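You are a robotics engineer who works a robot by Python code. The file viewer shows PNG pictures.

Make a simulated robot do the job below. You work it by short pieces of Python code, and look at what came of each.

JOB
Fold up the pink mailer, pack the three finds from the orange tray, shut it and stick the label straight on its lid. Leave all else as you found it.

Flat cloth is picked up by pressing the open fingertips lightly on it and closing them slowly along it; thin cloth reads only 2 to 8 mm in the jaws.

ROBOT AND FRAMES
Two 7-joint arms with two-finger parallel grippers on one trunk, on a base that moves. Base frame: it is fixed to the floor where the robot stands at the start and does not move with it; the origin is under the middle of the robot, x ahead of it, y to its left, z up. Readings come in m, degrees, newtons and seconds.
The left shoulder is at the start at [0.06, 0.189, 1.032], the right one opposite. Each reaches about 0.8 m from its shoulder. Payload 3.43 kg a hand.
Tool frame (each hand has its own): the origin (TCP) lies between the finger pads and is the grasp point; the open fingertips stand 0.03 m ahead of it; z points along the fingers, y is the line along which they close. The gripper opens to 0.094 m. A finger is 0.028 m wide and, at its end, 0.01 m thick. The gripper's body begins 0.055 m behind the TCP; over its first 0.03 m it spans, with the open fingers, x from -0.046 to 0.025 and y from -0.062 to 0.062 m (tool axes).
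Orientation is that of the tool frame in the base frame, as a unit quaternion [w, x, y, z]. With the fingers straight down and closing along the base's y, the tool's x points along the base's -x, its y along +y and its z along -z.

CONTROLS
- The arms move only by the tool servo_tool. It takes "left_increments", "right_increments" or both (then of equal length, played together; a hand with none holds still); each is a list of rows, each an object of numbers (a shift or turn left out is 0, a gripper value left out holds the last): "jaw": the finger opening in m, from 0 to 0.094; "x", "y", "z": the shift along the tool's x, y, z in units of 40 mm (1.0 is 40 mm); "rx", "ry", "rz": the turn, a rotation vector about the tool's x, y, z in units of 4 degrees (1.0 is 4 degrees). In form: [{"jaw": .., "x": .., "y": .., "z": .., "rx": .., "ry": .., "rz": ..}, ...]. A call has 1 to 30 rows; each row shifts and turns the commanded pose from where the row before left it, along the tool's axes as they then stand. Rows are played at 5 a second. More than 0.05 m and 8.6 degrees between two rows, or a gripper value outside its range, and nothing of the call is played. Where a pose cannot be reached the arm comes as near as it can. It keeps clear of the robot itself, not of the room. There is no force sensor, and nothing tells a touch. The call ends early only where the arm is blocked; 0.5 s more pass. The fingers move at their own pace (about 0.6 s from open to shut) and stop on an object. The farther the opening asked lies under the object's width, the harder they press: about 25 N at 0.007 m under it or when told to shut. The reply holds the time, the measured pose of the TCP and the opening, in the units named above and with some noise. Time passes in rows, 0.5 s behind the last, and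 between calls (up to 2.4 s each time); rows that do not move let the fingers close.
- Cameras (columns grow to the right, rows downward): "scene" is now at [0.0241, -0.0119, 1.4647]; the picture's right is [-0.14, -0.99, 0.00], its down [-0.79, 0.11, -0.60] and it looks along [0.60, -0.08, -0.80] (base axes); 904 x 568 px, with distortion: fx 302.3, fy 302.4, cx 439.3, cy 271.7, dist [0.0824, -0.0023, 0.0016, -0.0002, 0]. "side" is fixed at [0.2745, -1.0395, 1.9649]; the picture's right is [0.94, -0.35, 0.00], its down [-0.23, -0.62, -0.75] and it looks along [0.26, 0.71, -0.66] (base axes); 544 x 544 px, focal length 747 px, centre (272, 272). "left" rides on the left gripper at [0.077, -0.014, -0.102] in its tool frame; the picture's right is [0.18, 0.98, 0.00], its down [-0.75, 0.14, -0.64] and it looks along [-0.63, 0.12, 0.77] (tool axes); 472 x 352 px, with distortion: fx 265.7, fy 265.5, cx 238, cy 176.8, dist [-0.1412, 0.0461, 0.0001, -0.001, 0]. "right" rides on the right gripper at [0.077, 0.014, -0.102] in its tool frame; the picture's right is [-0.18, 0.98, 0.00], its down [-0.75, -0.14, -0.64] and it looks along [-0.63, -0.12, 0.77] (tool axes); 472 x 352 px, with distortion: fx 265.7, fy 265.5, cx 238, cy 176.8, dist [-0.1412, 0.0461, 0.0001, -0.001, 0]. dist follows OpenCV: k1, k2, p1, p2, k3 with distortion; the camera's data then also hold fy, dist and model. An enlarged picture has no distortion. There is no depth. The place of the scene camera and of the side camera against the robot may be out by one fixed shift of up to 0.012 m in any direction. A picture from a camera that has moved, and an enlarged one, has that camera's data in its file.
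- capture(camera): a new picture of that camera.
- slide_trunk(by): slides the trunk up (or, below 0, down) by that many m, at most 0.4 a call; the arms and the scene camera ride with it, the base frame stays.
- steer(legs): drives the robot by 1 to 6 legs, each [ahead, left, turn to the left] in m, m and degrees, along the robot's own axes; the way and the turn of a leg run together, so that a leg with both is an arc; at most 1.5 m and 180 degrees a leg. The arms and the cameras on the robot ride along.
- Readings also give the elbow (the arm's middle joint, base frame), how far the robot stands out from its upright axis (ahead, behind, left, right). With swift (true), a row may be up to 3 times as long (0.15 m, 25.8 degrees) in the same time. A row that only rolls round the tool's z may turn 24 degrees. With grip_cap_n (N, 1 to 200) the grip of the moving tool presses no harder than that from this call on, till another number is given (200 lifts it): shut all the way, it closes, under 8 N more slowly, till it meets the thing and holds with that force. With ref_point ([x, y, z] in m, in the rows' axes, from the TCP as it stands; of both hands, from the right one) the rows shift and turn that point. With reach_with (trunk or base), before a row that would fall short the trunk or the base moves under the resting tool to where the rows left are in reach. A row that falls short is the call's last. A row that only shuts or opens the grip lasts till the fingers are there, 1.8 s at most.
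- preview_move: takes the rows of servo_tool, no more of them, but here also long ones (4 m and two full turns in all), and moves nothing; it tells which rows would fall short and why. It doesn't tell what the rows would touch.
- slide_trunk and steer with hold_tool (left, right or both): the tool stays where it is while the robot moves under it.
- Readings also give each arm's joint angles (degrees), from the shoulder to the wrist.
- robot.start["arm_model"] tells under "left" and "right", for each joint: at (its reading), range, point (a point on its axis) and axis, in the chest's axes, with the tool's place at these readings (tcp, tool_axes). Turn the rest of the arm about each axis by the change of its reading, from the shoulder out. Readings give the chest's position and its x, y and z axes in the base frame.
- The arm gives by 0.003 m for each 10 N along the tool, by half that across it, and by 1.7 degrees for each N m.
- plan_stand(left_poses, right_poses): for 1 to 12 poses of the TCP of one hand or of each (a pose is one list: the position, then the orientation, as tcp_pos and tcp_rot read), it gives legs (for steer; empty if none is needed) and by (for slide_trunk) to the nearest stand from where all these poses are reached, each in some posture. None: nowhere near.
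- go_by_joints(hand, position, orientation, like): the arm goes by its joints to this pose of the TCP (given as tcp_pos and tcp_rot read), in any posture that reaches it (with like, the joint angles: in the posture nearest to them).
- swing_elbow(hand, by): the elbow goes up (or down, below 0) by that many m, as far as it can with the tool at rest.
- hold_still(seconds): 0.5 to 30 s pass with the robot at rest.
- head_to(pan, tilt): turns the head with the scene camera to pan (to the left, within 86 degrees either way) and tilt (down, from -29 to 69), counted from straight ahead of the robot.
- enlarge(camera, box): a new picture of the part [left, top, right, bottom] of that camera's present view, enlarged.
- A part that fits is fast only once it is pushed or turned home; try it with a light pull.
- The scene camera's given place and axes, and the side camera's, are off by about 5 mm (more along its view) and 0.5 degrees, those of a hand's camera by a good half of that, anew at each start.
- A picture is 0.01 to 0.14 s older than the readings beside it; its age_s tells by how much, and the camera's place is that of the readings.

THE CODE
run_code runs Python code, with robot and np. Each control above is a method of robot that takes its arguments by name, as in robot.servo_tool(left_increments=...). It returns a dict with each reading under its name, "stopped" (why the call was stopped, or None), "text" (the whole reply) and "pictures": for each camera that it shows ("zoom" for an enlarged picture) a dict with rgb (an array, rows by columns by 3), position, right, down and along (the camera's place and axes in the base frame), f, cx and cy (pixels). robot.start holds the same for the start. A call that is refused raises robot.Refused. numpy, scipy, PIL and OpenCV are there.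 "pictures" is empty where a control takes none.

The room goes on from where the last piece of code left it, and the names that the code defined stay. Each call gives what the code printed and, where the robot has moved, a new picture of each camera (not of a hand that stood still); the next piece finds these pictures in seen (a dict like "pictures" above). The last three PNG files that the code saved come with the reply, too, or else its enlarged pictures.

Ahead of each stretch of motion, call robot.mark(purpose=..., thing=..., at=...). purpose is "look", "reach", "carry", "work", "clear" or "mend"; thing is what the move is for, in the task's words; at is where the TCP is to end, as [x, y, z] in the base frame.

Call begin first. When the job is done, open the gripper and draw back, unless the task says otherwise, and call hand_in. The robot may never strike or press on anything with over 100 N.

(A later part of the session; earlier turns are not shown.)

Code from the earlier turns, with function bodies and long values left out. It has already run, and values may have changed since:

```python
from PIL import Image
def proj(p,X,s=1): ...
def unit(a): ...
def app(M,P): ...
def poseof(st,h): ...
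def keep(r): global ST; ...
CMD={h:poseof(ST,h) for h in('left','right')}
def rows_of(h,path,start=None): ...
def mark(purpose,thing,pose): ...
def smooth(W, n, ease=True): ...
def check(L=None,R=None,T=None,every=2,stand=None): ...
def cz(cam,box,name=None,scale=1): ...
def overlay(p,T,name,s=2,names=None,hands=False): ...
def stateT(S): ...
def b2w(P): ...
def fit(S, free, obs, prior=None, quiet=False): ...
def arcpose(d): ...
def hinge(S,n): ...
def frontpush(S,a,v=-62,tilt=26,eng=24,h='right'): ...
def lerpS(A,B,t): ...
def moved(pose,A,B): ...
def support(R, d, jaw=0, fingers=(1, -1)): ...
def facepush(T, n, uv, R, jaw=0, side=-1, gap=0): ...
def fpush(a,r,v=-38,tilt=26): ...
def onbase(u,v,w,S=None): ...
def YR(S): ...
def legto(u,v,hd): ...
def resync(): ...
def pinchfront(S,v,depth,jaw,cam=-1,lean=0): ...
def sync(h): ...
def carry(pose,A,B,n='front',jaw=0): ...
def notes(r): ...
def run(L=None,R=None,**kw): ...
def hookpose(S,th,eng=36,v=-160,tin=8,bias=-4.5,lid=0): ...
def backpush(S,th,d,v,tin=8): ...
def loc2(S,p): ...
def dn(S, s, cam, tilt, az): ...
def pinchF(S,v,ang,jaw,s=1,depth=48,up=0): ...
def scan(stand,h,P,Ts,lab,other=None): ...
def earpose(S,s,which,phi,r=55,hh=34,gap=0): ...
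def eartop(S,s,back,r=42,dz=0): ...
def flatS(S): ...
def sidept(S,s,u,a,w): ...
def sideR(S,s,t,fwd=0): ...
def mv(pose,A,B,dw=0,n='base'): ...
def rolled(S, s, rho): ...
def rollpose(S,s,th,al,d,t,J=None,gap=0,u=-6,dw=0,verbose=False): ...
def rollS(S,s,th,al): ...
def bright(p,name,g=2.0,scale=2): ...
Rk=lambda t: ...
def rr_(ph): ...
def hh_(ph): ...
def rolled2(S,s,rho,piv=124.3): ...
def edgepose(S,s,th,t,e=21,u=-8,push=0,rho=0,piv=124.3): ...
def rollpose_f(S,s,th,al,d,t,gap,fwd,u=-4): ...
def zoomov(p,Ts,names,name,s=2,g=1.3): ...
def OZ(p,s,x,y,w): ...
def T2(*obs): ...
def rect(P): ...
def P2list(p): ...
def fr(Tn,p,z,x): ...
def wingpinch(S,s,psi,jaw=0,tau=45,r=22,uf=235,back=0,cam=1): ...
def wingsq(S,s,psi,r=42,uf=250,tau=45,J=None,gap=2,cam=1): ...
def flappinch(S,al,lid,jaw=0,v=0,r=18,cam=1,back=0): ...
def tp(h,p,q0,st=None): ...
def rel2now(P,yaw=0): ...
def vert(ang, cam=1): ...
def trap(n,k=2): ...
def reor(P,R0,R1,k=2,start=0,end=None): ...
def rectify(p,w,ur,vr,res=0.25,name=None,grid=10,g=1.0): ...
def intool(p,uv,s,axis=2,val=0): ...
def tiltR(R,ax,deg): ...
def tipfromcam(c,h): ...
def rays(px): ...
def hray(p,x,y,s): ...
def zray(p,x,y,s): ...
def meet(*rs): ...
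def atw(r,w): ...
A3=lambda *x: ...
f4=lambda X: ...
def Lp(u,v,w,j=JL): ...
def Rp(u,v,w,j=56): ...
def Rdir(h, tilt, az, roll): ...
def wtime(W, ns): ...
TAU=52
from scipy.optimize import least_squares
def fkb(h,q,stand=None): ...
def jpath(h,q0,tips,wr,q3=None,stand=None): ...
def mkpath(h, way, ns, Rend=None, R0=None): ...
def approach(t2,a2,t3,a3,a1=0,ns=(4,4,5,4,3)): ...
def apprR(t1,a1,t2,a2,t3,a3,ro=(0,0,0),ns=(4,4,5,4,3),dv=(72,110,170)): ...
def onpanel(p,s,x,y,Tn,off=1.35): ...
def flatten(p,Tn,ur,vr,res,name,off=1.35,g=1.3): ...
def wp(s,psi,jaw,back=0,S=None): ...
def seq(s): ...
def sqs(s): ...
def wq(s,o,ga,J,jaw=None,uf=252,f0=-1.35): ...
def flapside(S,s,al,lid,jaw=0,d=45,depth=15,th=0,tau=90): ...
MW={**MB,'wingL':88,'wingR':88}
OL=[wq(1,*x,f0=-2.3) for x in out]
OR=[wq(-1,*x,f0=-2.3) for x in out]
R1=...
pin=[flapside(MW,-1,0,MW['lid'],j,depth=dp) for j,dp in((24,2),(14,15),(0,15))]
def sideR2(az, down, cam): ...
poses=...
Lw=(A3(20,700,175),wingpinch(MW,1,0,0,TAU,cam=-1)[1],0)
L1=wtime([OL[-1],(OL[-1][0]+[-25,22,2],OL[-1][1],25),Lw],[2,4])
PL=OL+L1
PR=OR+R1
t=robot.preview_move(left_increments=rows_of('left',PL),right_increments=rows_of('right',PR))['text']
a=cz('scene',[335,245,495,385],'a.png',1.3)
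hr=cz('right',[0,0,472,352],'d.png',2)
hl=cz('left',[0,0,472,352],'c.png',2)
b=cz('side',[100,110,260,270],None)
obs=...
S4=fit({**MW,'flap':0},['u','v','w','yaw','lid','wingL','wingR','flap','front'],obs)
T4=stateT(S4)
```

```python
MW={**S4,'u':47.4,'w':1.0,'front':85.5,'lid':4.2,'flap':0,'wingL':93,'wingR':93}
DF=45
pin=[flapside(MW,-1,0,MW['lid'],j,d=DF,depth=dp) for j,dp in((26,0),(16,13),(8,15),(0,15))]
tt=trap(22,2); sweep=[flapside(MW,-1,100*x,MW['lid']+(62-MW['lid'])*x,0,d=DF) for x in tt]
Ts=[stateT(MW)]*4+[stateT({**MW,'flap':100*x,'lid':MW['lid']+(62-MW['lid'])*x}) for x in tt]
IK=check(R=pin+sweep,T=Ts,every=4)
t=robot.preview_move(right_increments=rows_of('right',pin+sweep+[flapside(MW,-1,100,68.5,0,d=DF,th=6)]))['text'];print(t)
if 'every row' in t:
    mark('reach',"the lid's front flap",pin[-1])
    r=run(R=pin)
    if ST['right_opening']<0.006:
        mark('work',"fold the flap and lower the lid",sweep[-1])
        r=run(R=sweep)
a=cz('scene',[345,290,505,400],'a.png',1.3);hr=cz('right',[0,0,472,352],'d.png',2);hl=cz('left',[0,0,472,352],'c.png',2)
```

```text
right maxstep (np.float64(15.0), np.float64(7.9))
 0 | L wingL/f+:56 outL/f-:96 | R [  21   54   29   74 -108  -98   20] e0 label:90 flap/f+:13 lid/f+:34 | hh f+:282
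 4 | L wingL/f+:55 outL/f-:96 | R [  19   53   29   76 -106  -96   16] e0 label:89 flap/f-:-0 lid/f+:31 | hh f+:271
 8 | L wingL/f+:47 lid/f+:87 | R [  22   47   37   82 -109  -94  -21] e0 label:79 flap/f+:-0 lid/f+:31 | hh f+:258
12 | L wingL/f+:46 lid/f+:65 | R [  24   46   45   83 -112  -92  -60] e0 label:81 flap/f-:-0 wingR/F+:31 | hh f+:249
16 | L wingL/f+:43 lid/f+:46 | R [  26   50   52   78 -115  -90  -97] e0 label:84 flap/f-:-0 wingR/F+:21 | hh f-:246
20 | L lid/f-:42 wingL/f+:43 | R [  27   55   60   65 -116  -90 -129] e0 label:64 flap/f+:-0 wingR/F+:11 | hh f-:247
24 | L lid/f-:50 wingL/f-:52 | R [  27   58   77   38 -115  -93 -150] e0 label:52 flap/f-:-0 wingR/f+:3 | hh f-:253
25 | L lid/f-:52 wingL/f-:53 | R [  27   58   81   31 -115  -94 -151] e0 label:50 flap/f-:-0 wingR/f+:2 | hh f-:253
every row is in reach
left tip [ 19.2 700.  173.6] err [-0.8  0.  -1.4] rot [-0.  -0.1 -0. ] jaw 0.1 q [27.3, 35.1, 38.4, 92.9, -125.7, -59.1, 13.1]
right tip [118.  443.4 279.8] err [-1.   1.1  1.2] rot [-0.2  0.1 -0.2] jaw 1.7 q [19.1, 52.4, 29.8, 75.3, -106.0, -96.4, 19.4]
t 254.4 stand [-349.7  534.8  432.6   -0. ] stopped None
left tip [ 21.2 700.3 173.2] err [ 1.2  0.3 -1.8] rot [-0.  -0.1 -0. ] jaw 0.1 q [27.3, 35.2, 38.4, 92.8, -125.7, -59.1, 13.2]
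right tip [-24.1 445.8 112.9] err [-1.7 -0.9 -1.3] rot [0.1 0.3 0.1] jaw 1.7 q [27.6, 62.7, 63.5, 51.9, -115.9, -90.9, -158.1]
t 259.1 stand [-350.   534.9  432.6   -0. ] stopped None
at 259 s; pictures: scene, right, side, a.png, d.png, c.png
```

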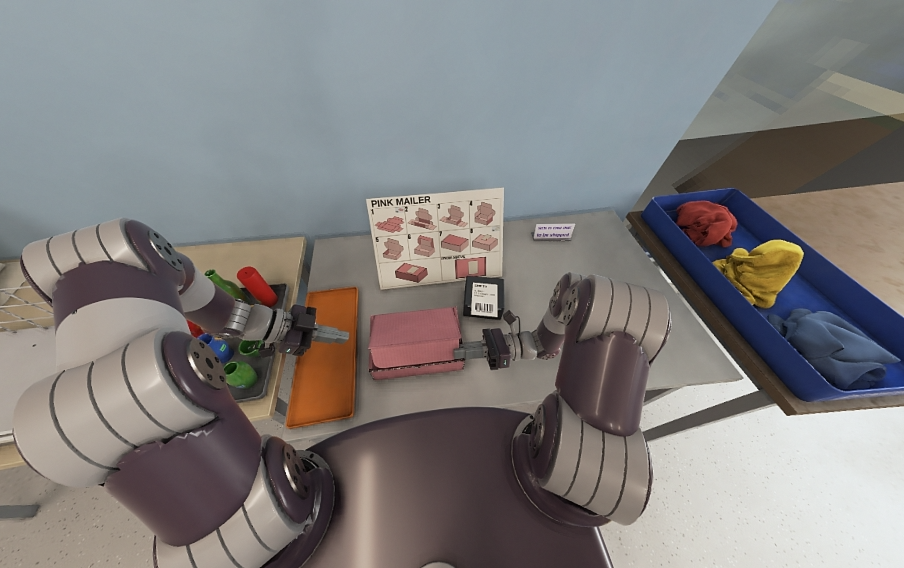

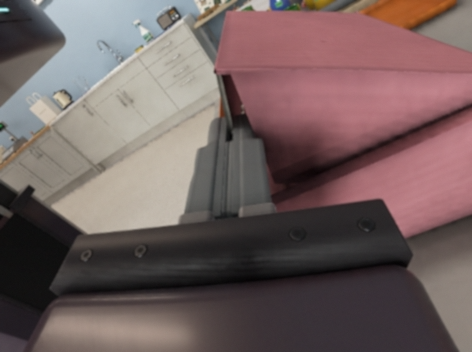

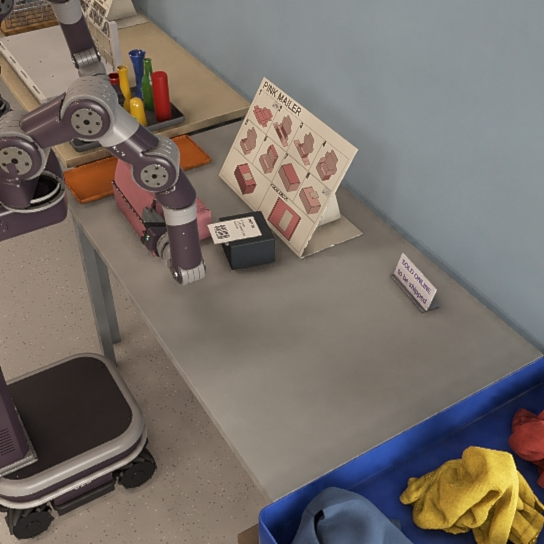

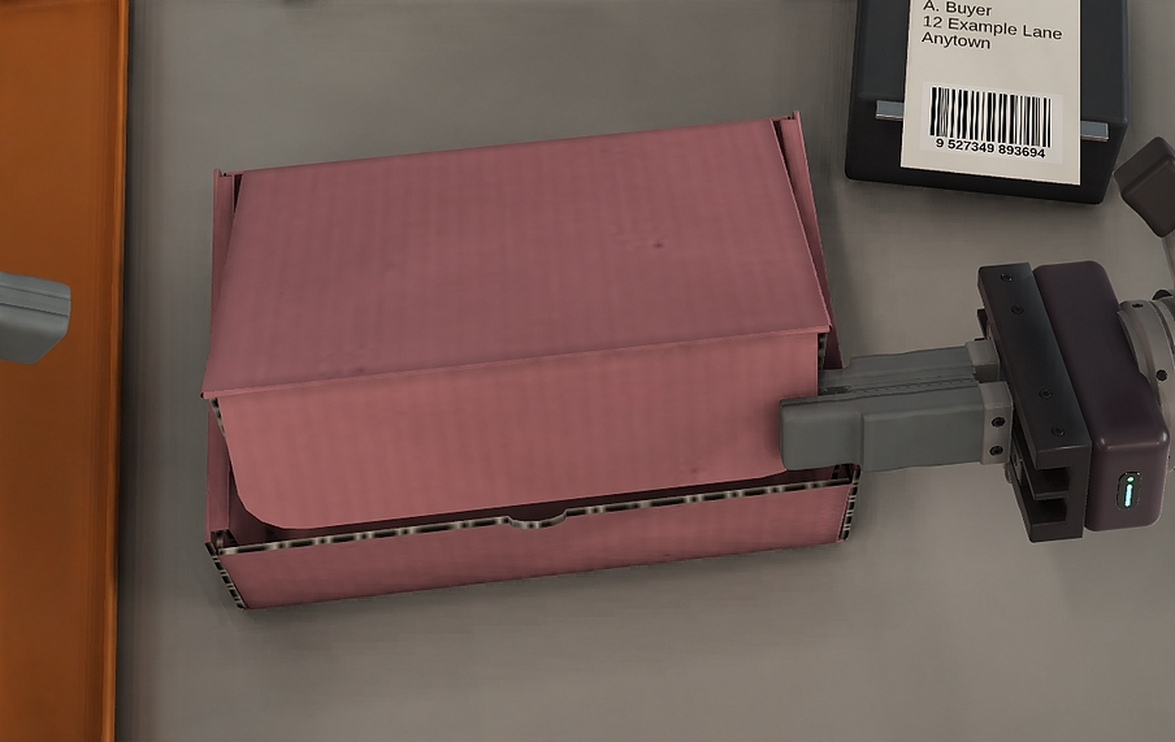

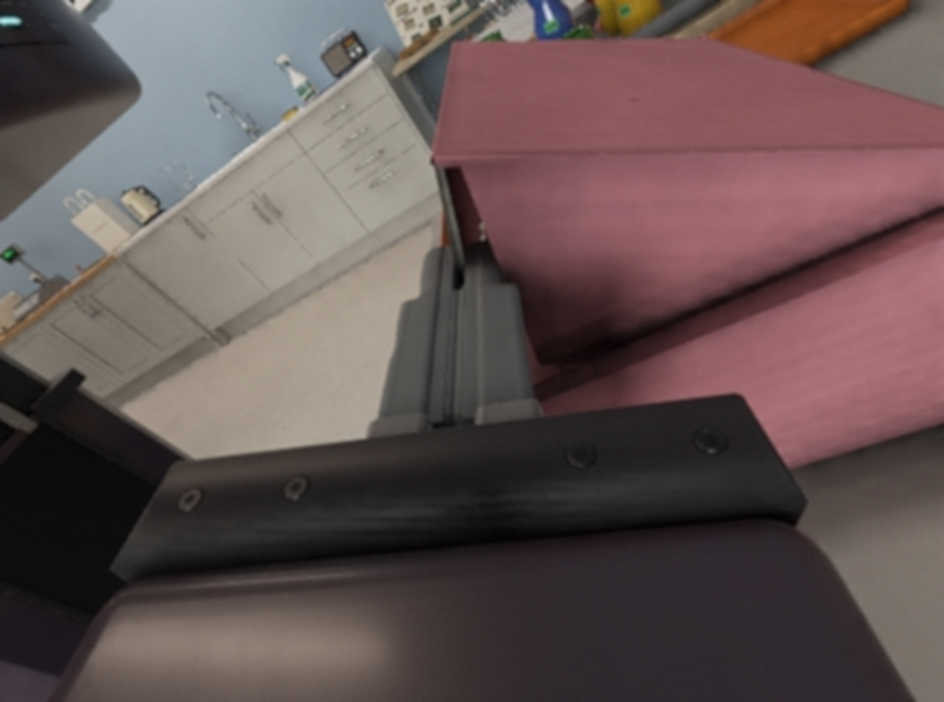

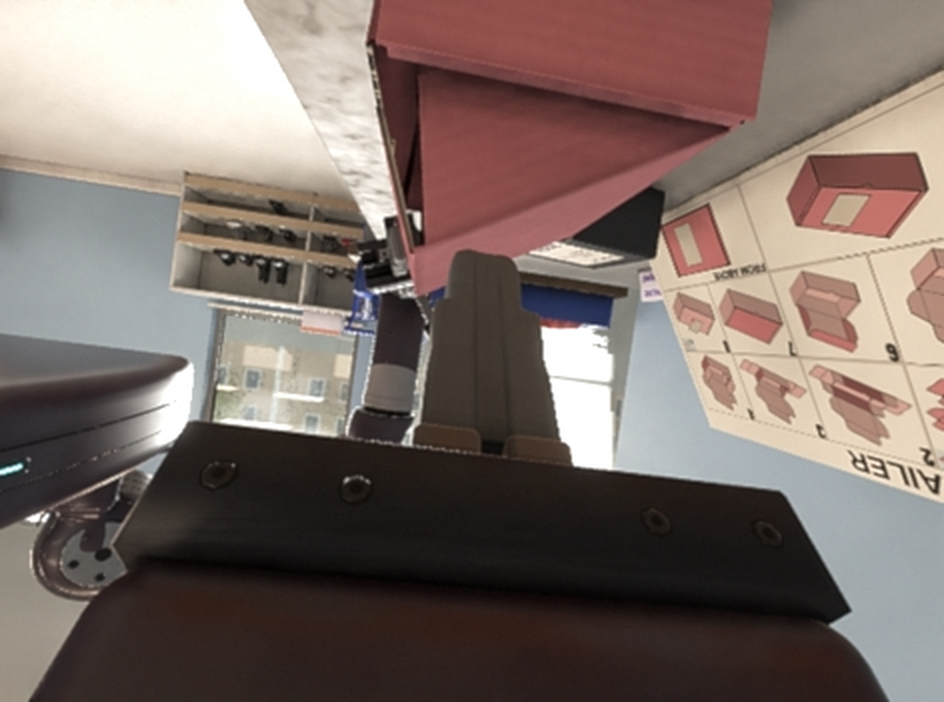

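```python
obs=[(a,1.3,[('lid',311,112.5,204,393),('lid',311,-112.5,829,329),('lid',156.5,112.5,241,174),('lid',156.5,-112.5,773,121),('base',-79.5,123,242,608),('base',-79.5,-123,846,540),('flap',381,91,292,528),('front',-157,121,213,553),('front',-157,-121,853,481)]),
     (hl,2,[('lid',311,112.5,415,290),('lid',156.5,112.5,729,127),('front',-157,121,370,45)]),
     (hr,2,[('lid',311,-112.5,435,160),('lid',311,112.5,453,44),('lid',156.5,112.5,718,41)])]
S5=fit({**MW,'flap':100,'lid':62},['u','v','w','yaw','lid','flap','front','back'],obs)
T5=stateT(S5)
zl=cz('left',[160,0,260,150],None); zl['rgb']=np.clip((zl['rgb']/255.)**0.7*1.2*255,0,255).astype(np.uint8)
overlay(zl,T5,'c.png',2.5,['lid','front','flap']);overlay(a,T5,'a.png',1.3,['lid','front','flap']);Image.fromarray(zl['rgb']).resize((int(zl['rgb'].shape[1]*2.5),int(zl['rgb'].shape[0]*2.5)),Image.BICUBIC).save('d.png')
def gapinfo(S):
    T=stateT(S);Bi=np.linalg.inv(T['base'])
    tip=app(Bi,app(T['flap'],A3(381,0,-1.35)));top=app(Bi,app(T['front'],A3(-156.5,0,1.35)))
    return tip.round(1),top.round(1)
for l in(S5['lid'],64,66,68): print(round(l,1),gapinfo({**S5,'lid':l}))
print(app(np.linalg.inv(T5['flap']),poseof(ST,'right')[0]).round(1),(np.linalg.inv(T5['flap'])[:3,:3]@poseof(ST,'right')[1]).round(3))
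```

```text
{'u': 48.8, 'v': 535.9, 'yaw': -1.2, 'pitch': 0.0, 'back': 90.4, 'w': 1.1, 'lid': 59.2, 'front': 86.3, 'outR': 90.0, 'earFR': 90.0, 'earFL': 90.0, 'earBR': 90.0, 'wingR': 93.0, 'earBL': 89.0, 'wingL': 93.0, 'spR': 90.0, 'inR': 90.0, 'outL': 90.0, 'spL': 90.0, 'inL': 90.0, 'flap': 95.7} 
 res [ -1   1   1  -2   4  -1  -2   0   3   0  -3   0  -1   0   3  -1  -1   0   2 -38   0   0  -1   0  -3   0   2  -2 -10  -1]
59.2 (array([-84.8,  -0. ,  92. ]), array([-83.1,   0. ,  76.9]))
64 (array([-85.4,   0. ,  78.4]), array([-83.1,   0. ,  76.9]))
66 (array([-85.4,   0. ,  72.7]), array([-83.1,   0. ,  76.9]))
68 (array([-85.1,   0. ,  66.9]), array([-83.1,   0. ,  76.9]))
[358.5 -91.6   3.5] [[-0.997 -0.076 -0.004]
 [-0.004 -0.007  1.   ]
 [-0.076  0.997  0.007]]
at 259 s; pictures: c.png, a.png, d.png
```

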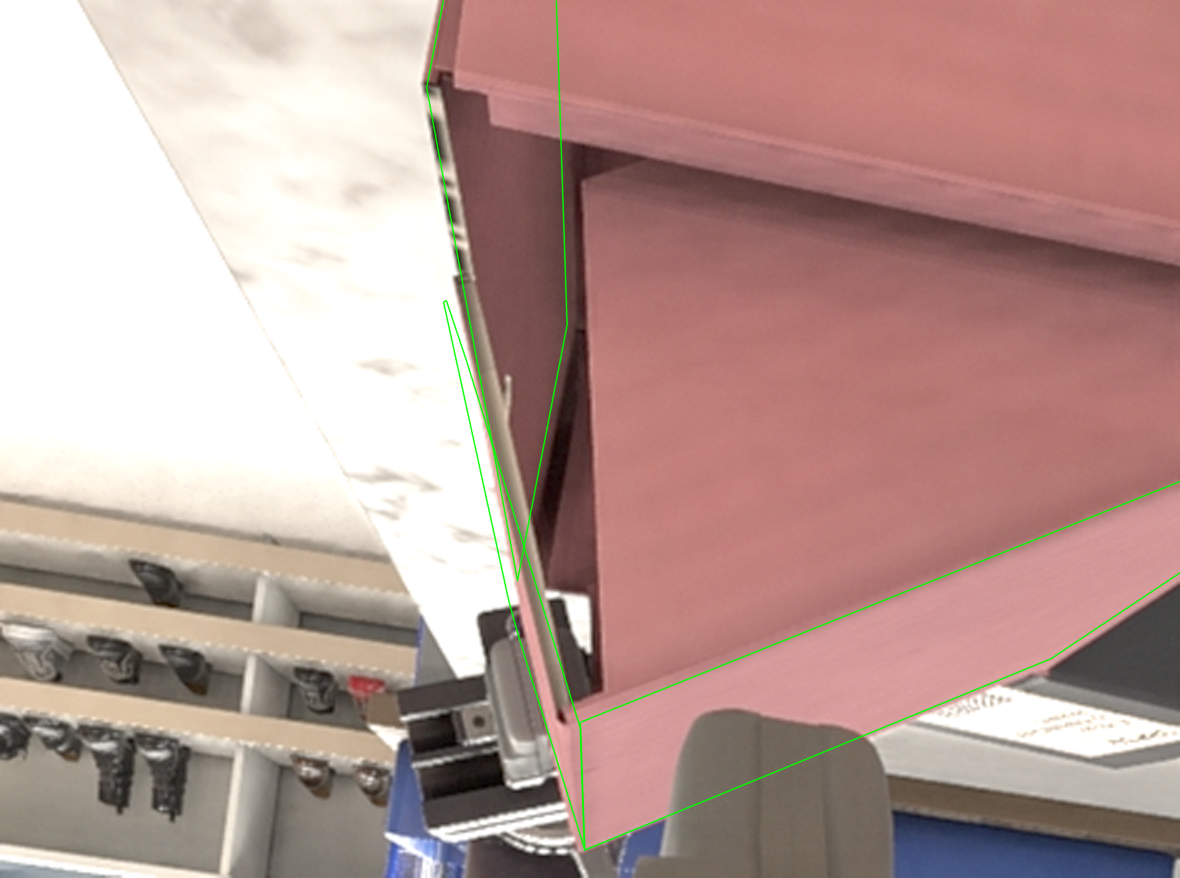

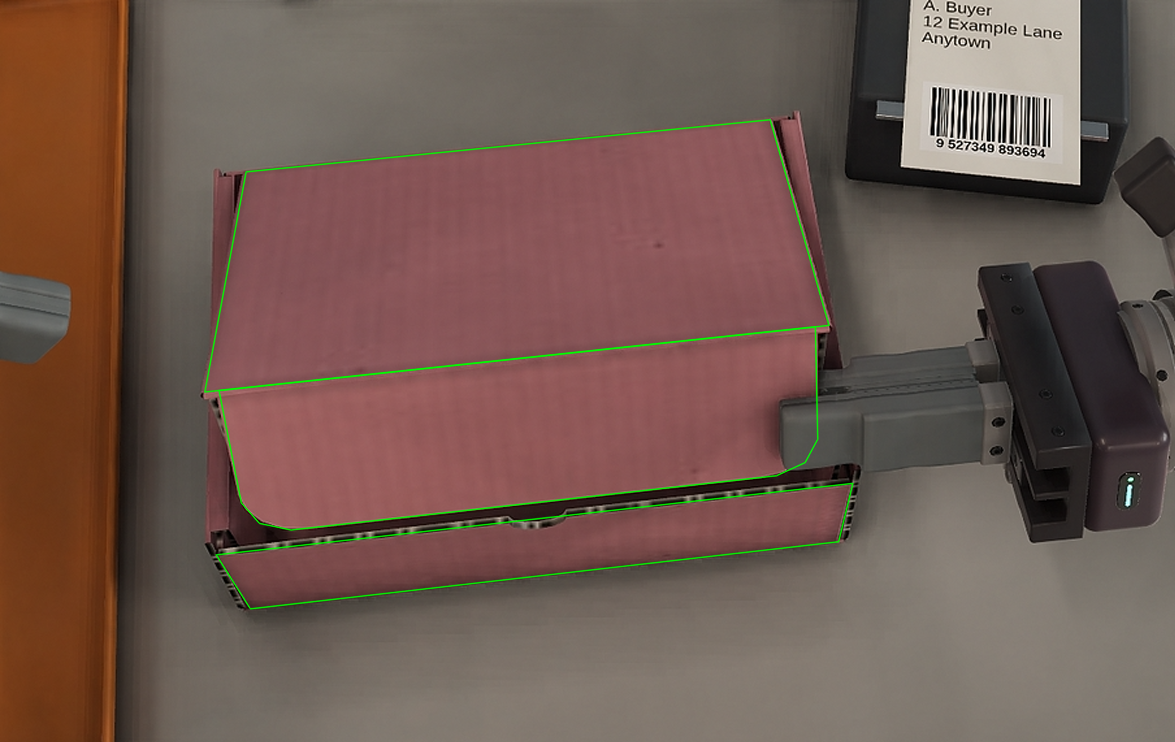

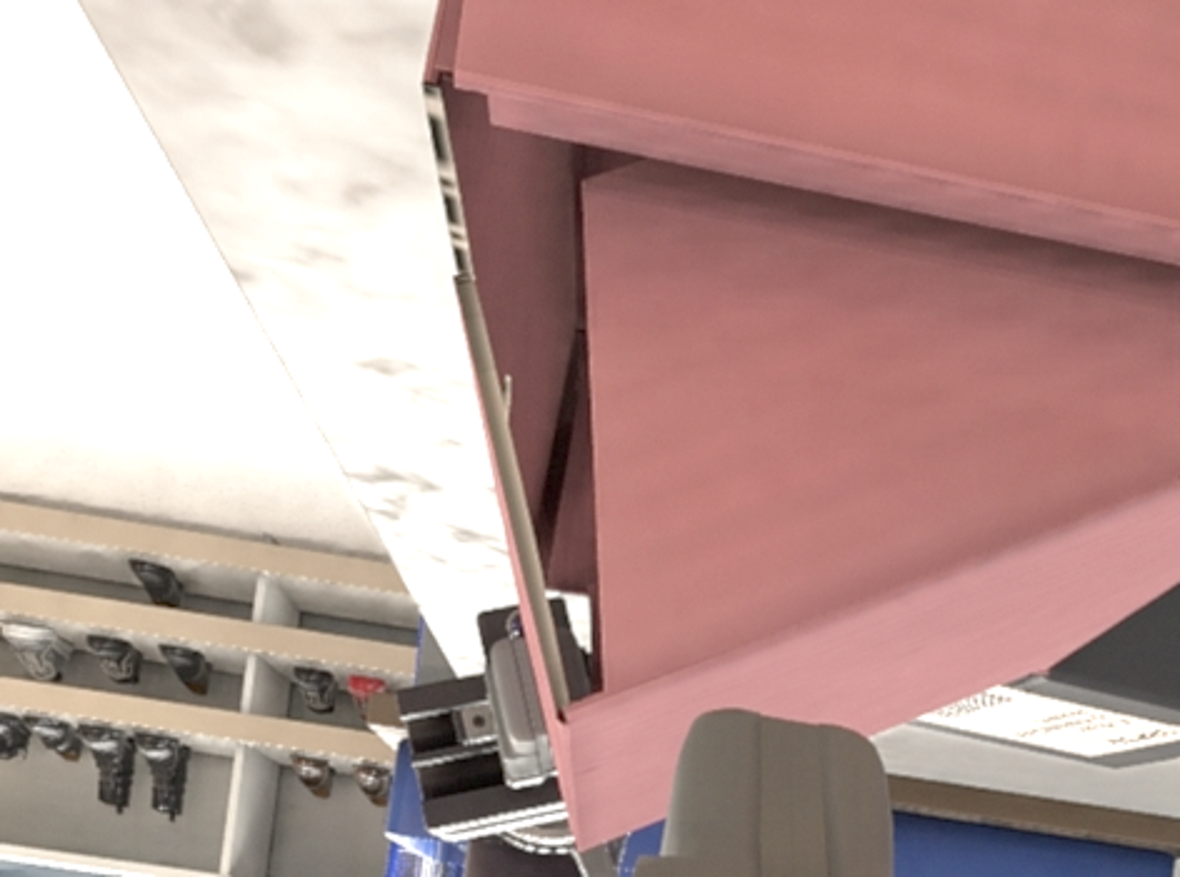

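```python
def fit2(S,free,obs,lines=(),extra=None,quiet=False):
    S=dict(S);x0=np.array([S.get(k,0) for k in free],float)
    def f(x):
        S.update(zip(free,x));T=stateT(S);r=[]
        for p,s,wt,L in obs:
            for n,u,v,o,a_,b_ in L: r+=list(wt*(proj(p,b2w(app(T[n],[[u,v,o]])),s)[0]-(a_,b_)))
        for p,s,wt,n,A_,B_,pts in lines:
            E=proj(p,b2w(app(T[n],[A_,B_])),s);d=unit(np.r_[E[1]-E[0],0])[:2]
            for q in pts: e=np.array(q)-E[0]; r.append(wt*(e[0]*d[1]-e[1]*d[0]))
        if extra: r+=list(extra(T))
        return np.r_[r,(x-x0)*0.03]
    sol=least_squares(f,x0,loss='soft_l1',f_scale=3);f(sol.x)
    if not quiet: print({k:round(float(S[k]),1) for k in free},'\n res',sol.fun[:-len(free)].round(0).astype(int))
    return S
obs=[(a,1.3,1,[('lid',311,112.5,0,205,395),('lid',311,-112.5,0,828,329),('base',-79.5,123,0,244,607),('base',-79.5,-123,0,846,540),('flap',381,91,-1.35,292,528)]),
     (zl,2.5,0.4,[('lid',311,112.5,0,566,712),('lid',311,-112.5,0,579,846),('front',-156.5,121,0,433,85)]),
     (hl,2,1,[('lid',156.5,112.5,0,731,125)]),
     (hr,2,1,[('lid',311,-112.5,0,437,162),('lid',311,112.5,0,453,45),('lid',156.5,112.5,0,718,42)])]
lines=[(a,1.3,1,'flap',(381,91,-1.35),(381,-91,-1.35),[(400,517),(750,475)]),
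       (a,1.3,1,'front',(-156.5,121,0),(-156.5,-121,0),[(300,543),(450,526),(650,502),(800,485)]),
       (a,1.3,1,'lid',(156.5,112,-1.35),(156.5,-112,-1.35),[(260,169),(760,120)]),
       (zl,2.5,0.4,'flap',(311,107,0),(365,107,0),[(553,665),(508,470),(470,300)]),
       (zl,2.5,0.4,'front',(-156.5,121,0),(-156.5,-121,0),[(440,130),(458,250)])]
S5=fit2(S5,['u','v','w','yaw','lid','flap','front','back'],obs,lines)
T5=stateT(S5)
for l in(S5['lid'],64,66,68): print(round(l,1),gapinfo({**S5,'lid':l}))
print(app(np.linalg.inv(T5['flap']),poseof(ST,'right')[0]).round(1),(np.linalg.inv(T5['flap'])[:3,:3]@poseof(ST,'right')[1]).round(3))
overlay(zl,T5,'c.png',2.5,['lid','front','flap','wingL'])
zr=cz('right',[190,60,310,210],None); zr['rgb']=np.clip((zr['rgb']/255.)**0.7*1.2*255,0,255).astype(np.uint8);overlay(zr,T5,'d.png',2.5,['flap','wingR','spR'])
```

```text
{'u': 49.3, 'v': 536.1, 'w': 0.7, 'yaw': -1.0, 'lid': 58.9, 'flap': 98.7, 'front': 86.8, 'back': 91.1} 
 res [ -1   2   2  -2   2   2  -3  -2   0   1   2  -1   2   0   0  -1  -2   2  -3   1   1  -1 -11  -2  -1   1   1   0   1   0   0  -2   2   1  -1  -1  -2]
58.9 (array([-82.5,   0. ,  89.4]), array([-82.5,  -0. ,  77. ]))
64 (array([-82.9,   0. ,  75.2]), array([-82.5,  -0. ,  77. ]))
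66 (array([-82.8,   0. ,  69.6]), array([-82.5,  -0. ,  77. ]))
68 (array([-82.4,   0. ,  64. ]), array([-82.5,  -0. ,  77. ]))
[357.2 -91.5   0.7] [[-1.    -0.018 -0.005]
 [-0.005 -0.011  1.   ]
 [-0.018  1.     0.011]]
at 259 s; pictures: c.png, d.png
```

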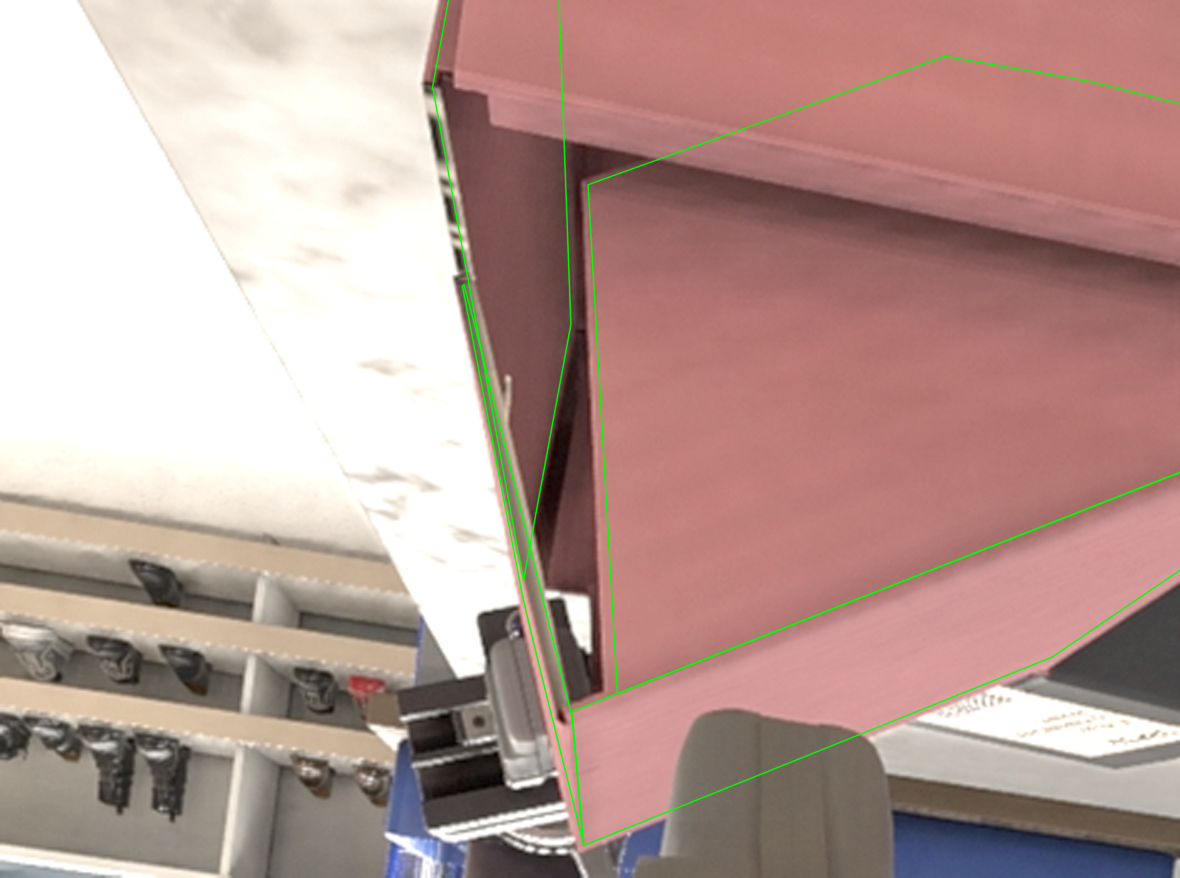

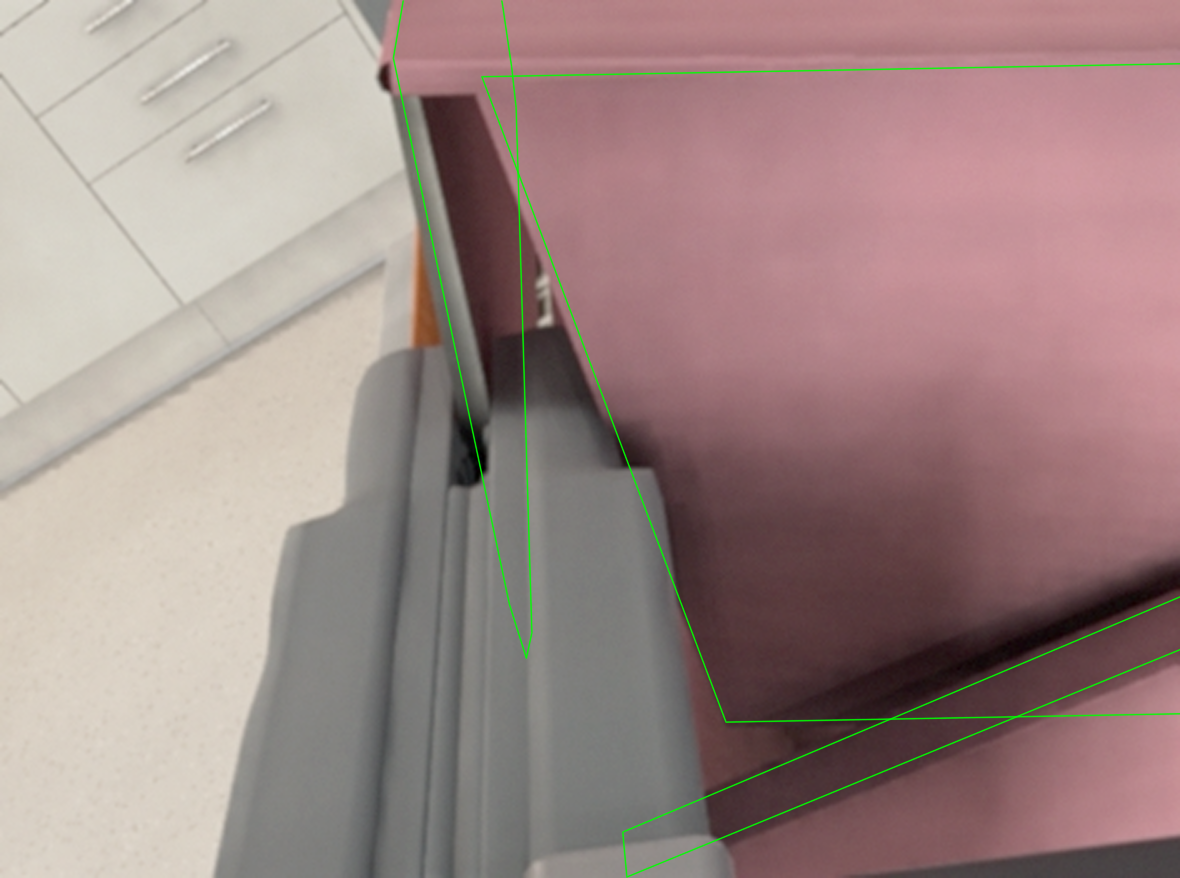

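```python
RP=Rdir('left',40,-90,0)
def tipsamp(jaw=0):
    an=np.linspace(0,np.pi/2,7);P=[]
    for sx in(-1,1):
        for t_ in an:
            for y,dr in((jaw/2+8.5,0),(jaw/2+10,1.2)):
                for sy in(-1,1): P.append((sx*(9.5+(4.5-dr)*np.cos(t_)),sy*y,-4.5+(4.5-dr)*np.sin(t_)))
    return np.array(P)
def onlid(S,uf,v,pen,R_=RP,jaw=0,off=1.35):
    Tn=stateT(S)['lid'];n=Tn[:3,2];Q=tipsamp(jaw)@R_.T;k=np.argmax(Q@n)
    return (app(Tn,A3(uf,v,-off+pen))-Q[k],R_,jaw)
A5=dict(S5);R5=CMD['right']
def Rst(S): return mv(R5,A5,S,n='flap')
S6={**S5,'back':87.8,'lid':63.4,'flap':100.8}
print(gapinfo(S6))
UP=232
l1=onlid(S5,UP,0,-14);l2=onlid(S5,UP,0,2.0)
PL=smooth([CMD['left'],(A3(45,620,172),Rdir('left',45,-90,0),0),l1],7)+[onlid(S5,UP,0,-4),l2]
mixS=lambda A,B,f:{k:A[k]+(B[k]-A[k])*f for k in A}
PR=[R5]*9
for f in(0.5,1): S_=mixS(S5,S6,f);PL.append(onlid(S_,UP,0,2.5));PR.append(Rst(S_))
IK=check(L=PL,R=PR,T=T5,every=2)
t=robot.preview_move(left_increments=rows_of('left',PL),right_increments=rows_of('right',PR))['text'];print(t)
if 'every row' in t:
    mark('work',"shut the lid: steady it and line the flap up",PL[-1])
    r=run(L=PL,R=PR)
a=cz('scene',[360,298,480,388],'a.png',1.5);hr=cz('right',[0,0,472,352],'d.png',2);b=cz('side',[100,140,230,270],'b.png',1.5)
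```

```text
(array([-75.8,   0. ,  85.2]), array([-82.5,  -0. ,  77. ]))
left maxstep (np.float64(42.7), np.float64(3.1))
right maxstep (np.float64(3.2), np.float64(1.6))
 0 | L [  25   35   38   94 -124  -57   14] e0 wares:95 lid/f-:45 wingL/f-:46 | R [  27   60   71   43 -115  -92 -155] e0 label:50 flap/f-:-2 wingR/f+:1 | hh f-:241
 2 | L [  13   32   37   98 -114  -50   17] e0 wares:153 lid/f-:24 wingL/f-:26 | R [  27   58   81   30 -115  -94 -151] e0 label:50 flap/f-:-2 wingR/f+:1 | hh f-:187
 4 | L [  -2   36   35   94 -105  -43   22] e0 table:145 lid/f-:21 flap/body:47 | R [  27   57   85   25 -115  -95 -149] e0 label:50 flap/f-:-2 wingR/f+:1 | hh f-:126
 6 | L [  -7   40   33   91 -102  -41   25] e0 table:128 lid/f-:13 flap/body:41 | R [  27   57   86   24 -115  -95 -149] e0 label:50 flap/f-:-2 wingR/f+:1 | hh f-:105
 8 | L [ -7  41  34  91 -99 -40  21] e0 table:114 lid/f-:0 flap/body:26 | R [  27   57   86   24 -115  -95 -148] e0 label:50 flap/f-:-2 wingR/f+:1 | hh f-:97
10 | L [ -7  43  33  91 -99 -40  21] e0 table:112 lid/f-:-0 flap/body:28 | R [  27   59   86   21 -114  -96 -151] e0 label:44 wingR/f+:-4 flap/f-:-3 | hh f-:96
every row is in reach
left tip [ 73.8 525.1 123.8] err [ 0.2 -0.1  2.4] rot [-0.  -0.1 -0.1] jaw 0.1 q [-7.5, 37.8, 39.5, 86.7, -101.4, -40.7, 24.5]
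right tip [-20.2 445.7 109.2] err [-3.  -1.  -1.5] rot [-0.   0.5  0.7] jaw 1.7 q [27.0, 62.9, 63.2, 50.9, -115.8, -91.3, -160.1]
t 261.7 stand [-350.5  533.3  427.8   -0. ] stopped None
at 262 s; pictures: scene, right, left, side, a.png, d.png, b.png
```

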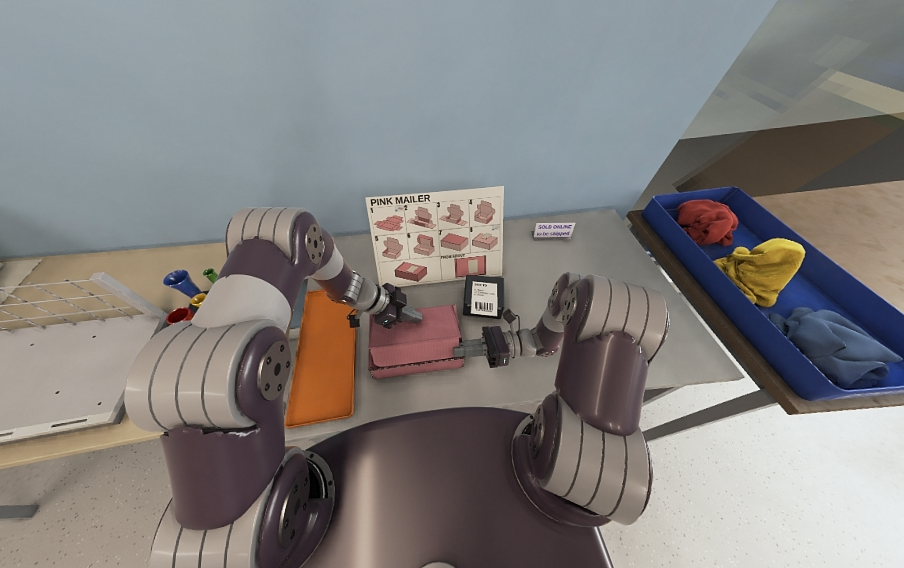

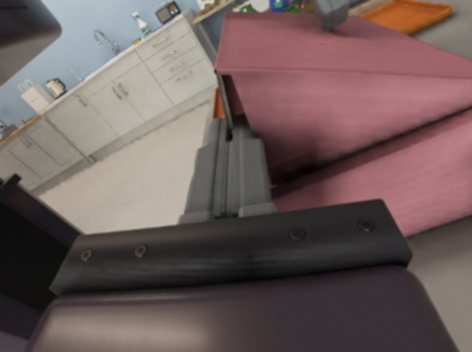

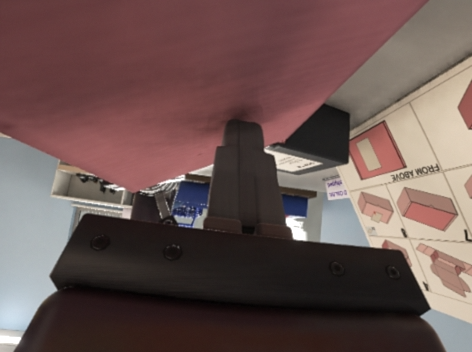

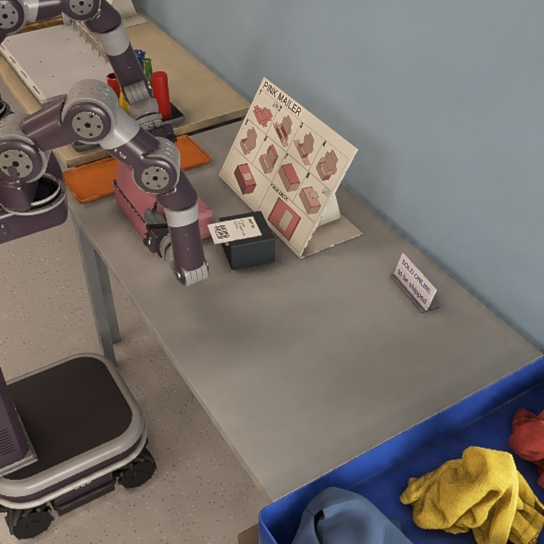

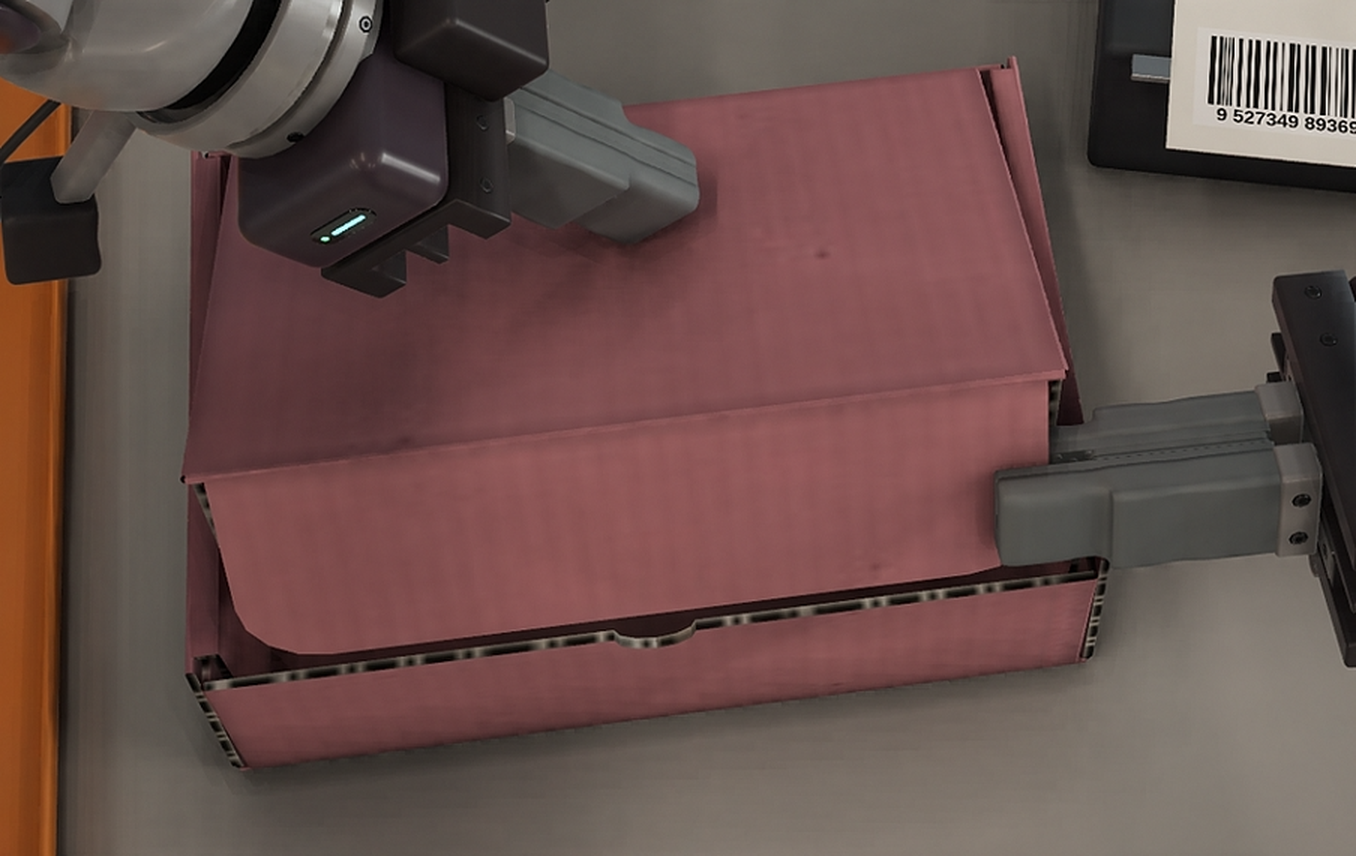

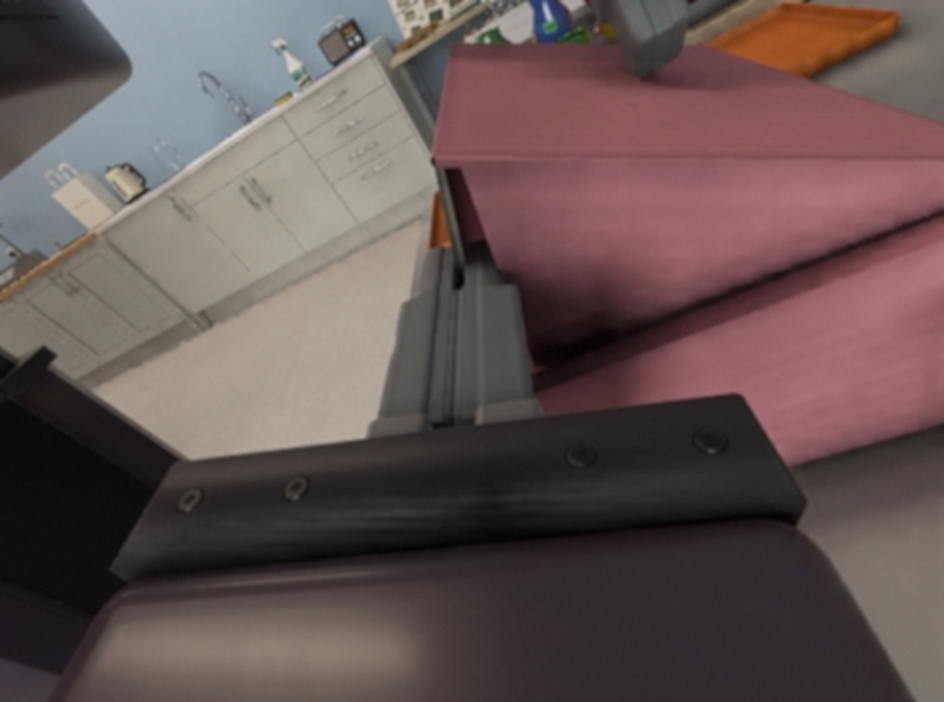

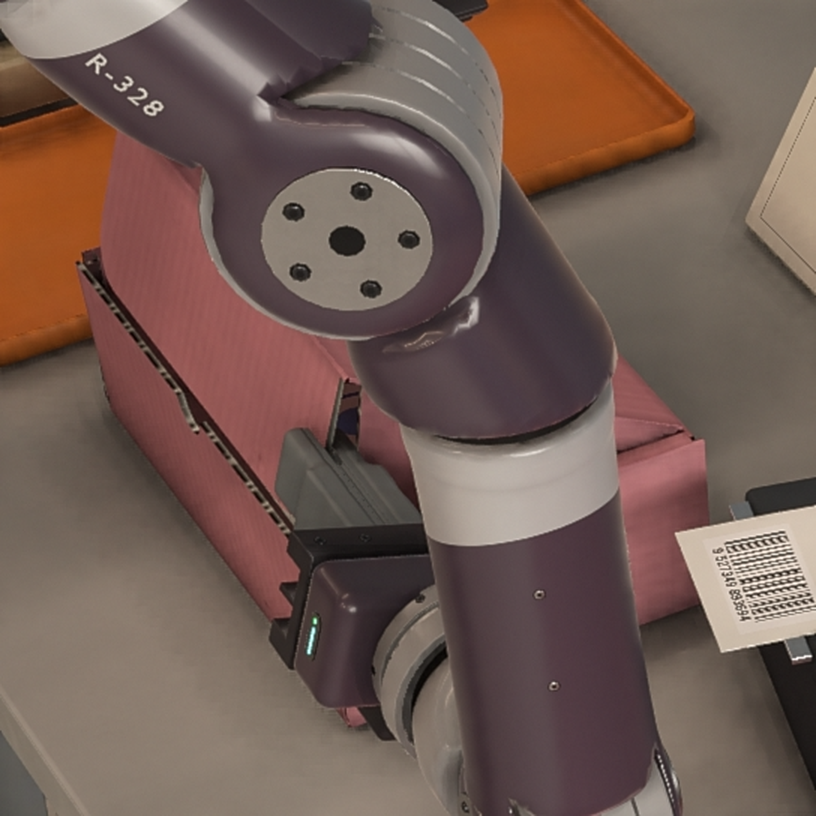

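```python
obs=[(a,1.5,0.8,[('lid',311,112.5,0,186,479),('lid',311,-112.5,0,1063,376),('base',-79.5,123,0,241,767),('base',-79.5,-123,0,1087,659),('outR',79.5,-200,0,1015,60)][:4]),
     (hr,2,1,[('lid',311,-112.5,0,437,163),('lid',311,112.5,0,453,46),('lid',156.5,112.5,0,708,47)])]
lines=[(a,1.5,1,'flap',(381,91,-1.35),(381,-91,-1.35),[(320,654),(600,620),(950,576)]),
       (a,1.5,1,'front',(-156.5,121,0),(-156.5,-121,0),[(260,680),(500,650),(800,610),(1050,579)]),
       (a,1.5,1,'lid',(156.5,112,-1.35),(156.5,-112,-1.35),[(640,105),(970,69)])]
def ex(T):
    p=app(np.linalg.inv(T['flap']),poseof(ST,'right')[0]); return [(p[0]-357.2)*3,(p[2]-0.7)*3]
S7=fit2(S6,['u','v','yaw','lid','flap','front','back'],obs,lines,ex)
for l in(S7['lid'],S7['lid']+2,S7['lid']+4,S7['lid']+6): print(round(l,1),gapinfo({**S7,'lid':l}))
T7=stateT(S7);print((np.linalg.inv(T7['flap'])[:3,:3]@poseof(ST,'right')[1]).round(3))
overlay(b,T7,'b.png',1.5,['front','flap']);overlay(a,T7,'a.png',1.5,['lid','front','flap','spR'])
```

```text
{'u': 52.4, 'v': 535.9, 'yaw': -0.4, 'lid': 60.6, 'flap': 99.6, 'front': 86.8, 'back': 91.2} 
 res [-1  1  3 -1  1  0 -1  0 -1 -1  1 -3 -3 -2  1  0  0 -1 -1  1  1  0 -1 -4  0]
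60.6 (array([-81.9,   0. ,  84.1]), array([-82.4,  -0. ,  77. ]))
62.6 (array([-82. ,   0. ,  78.5]), array([-82.4,  -0. ,  77. ]))
64.6 (array([-82. ,   0. ,  72.9]), array([-82.4,  -0. ,  77. ]))
66.6 (array([-81.8,   0. ,  67.3]), array([-82.4,  -0. ,  77. ]))
[[-1.    -0.023 -0.004]
 [-0.004 -0.012  1.   ]
 [-0.023  1.     0.011]]
at 262 s; pictures: b.png, a.png
```

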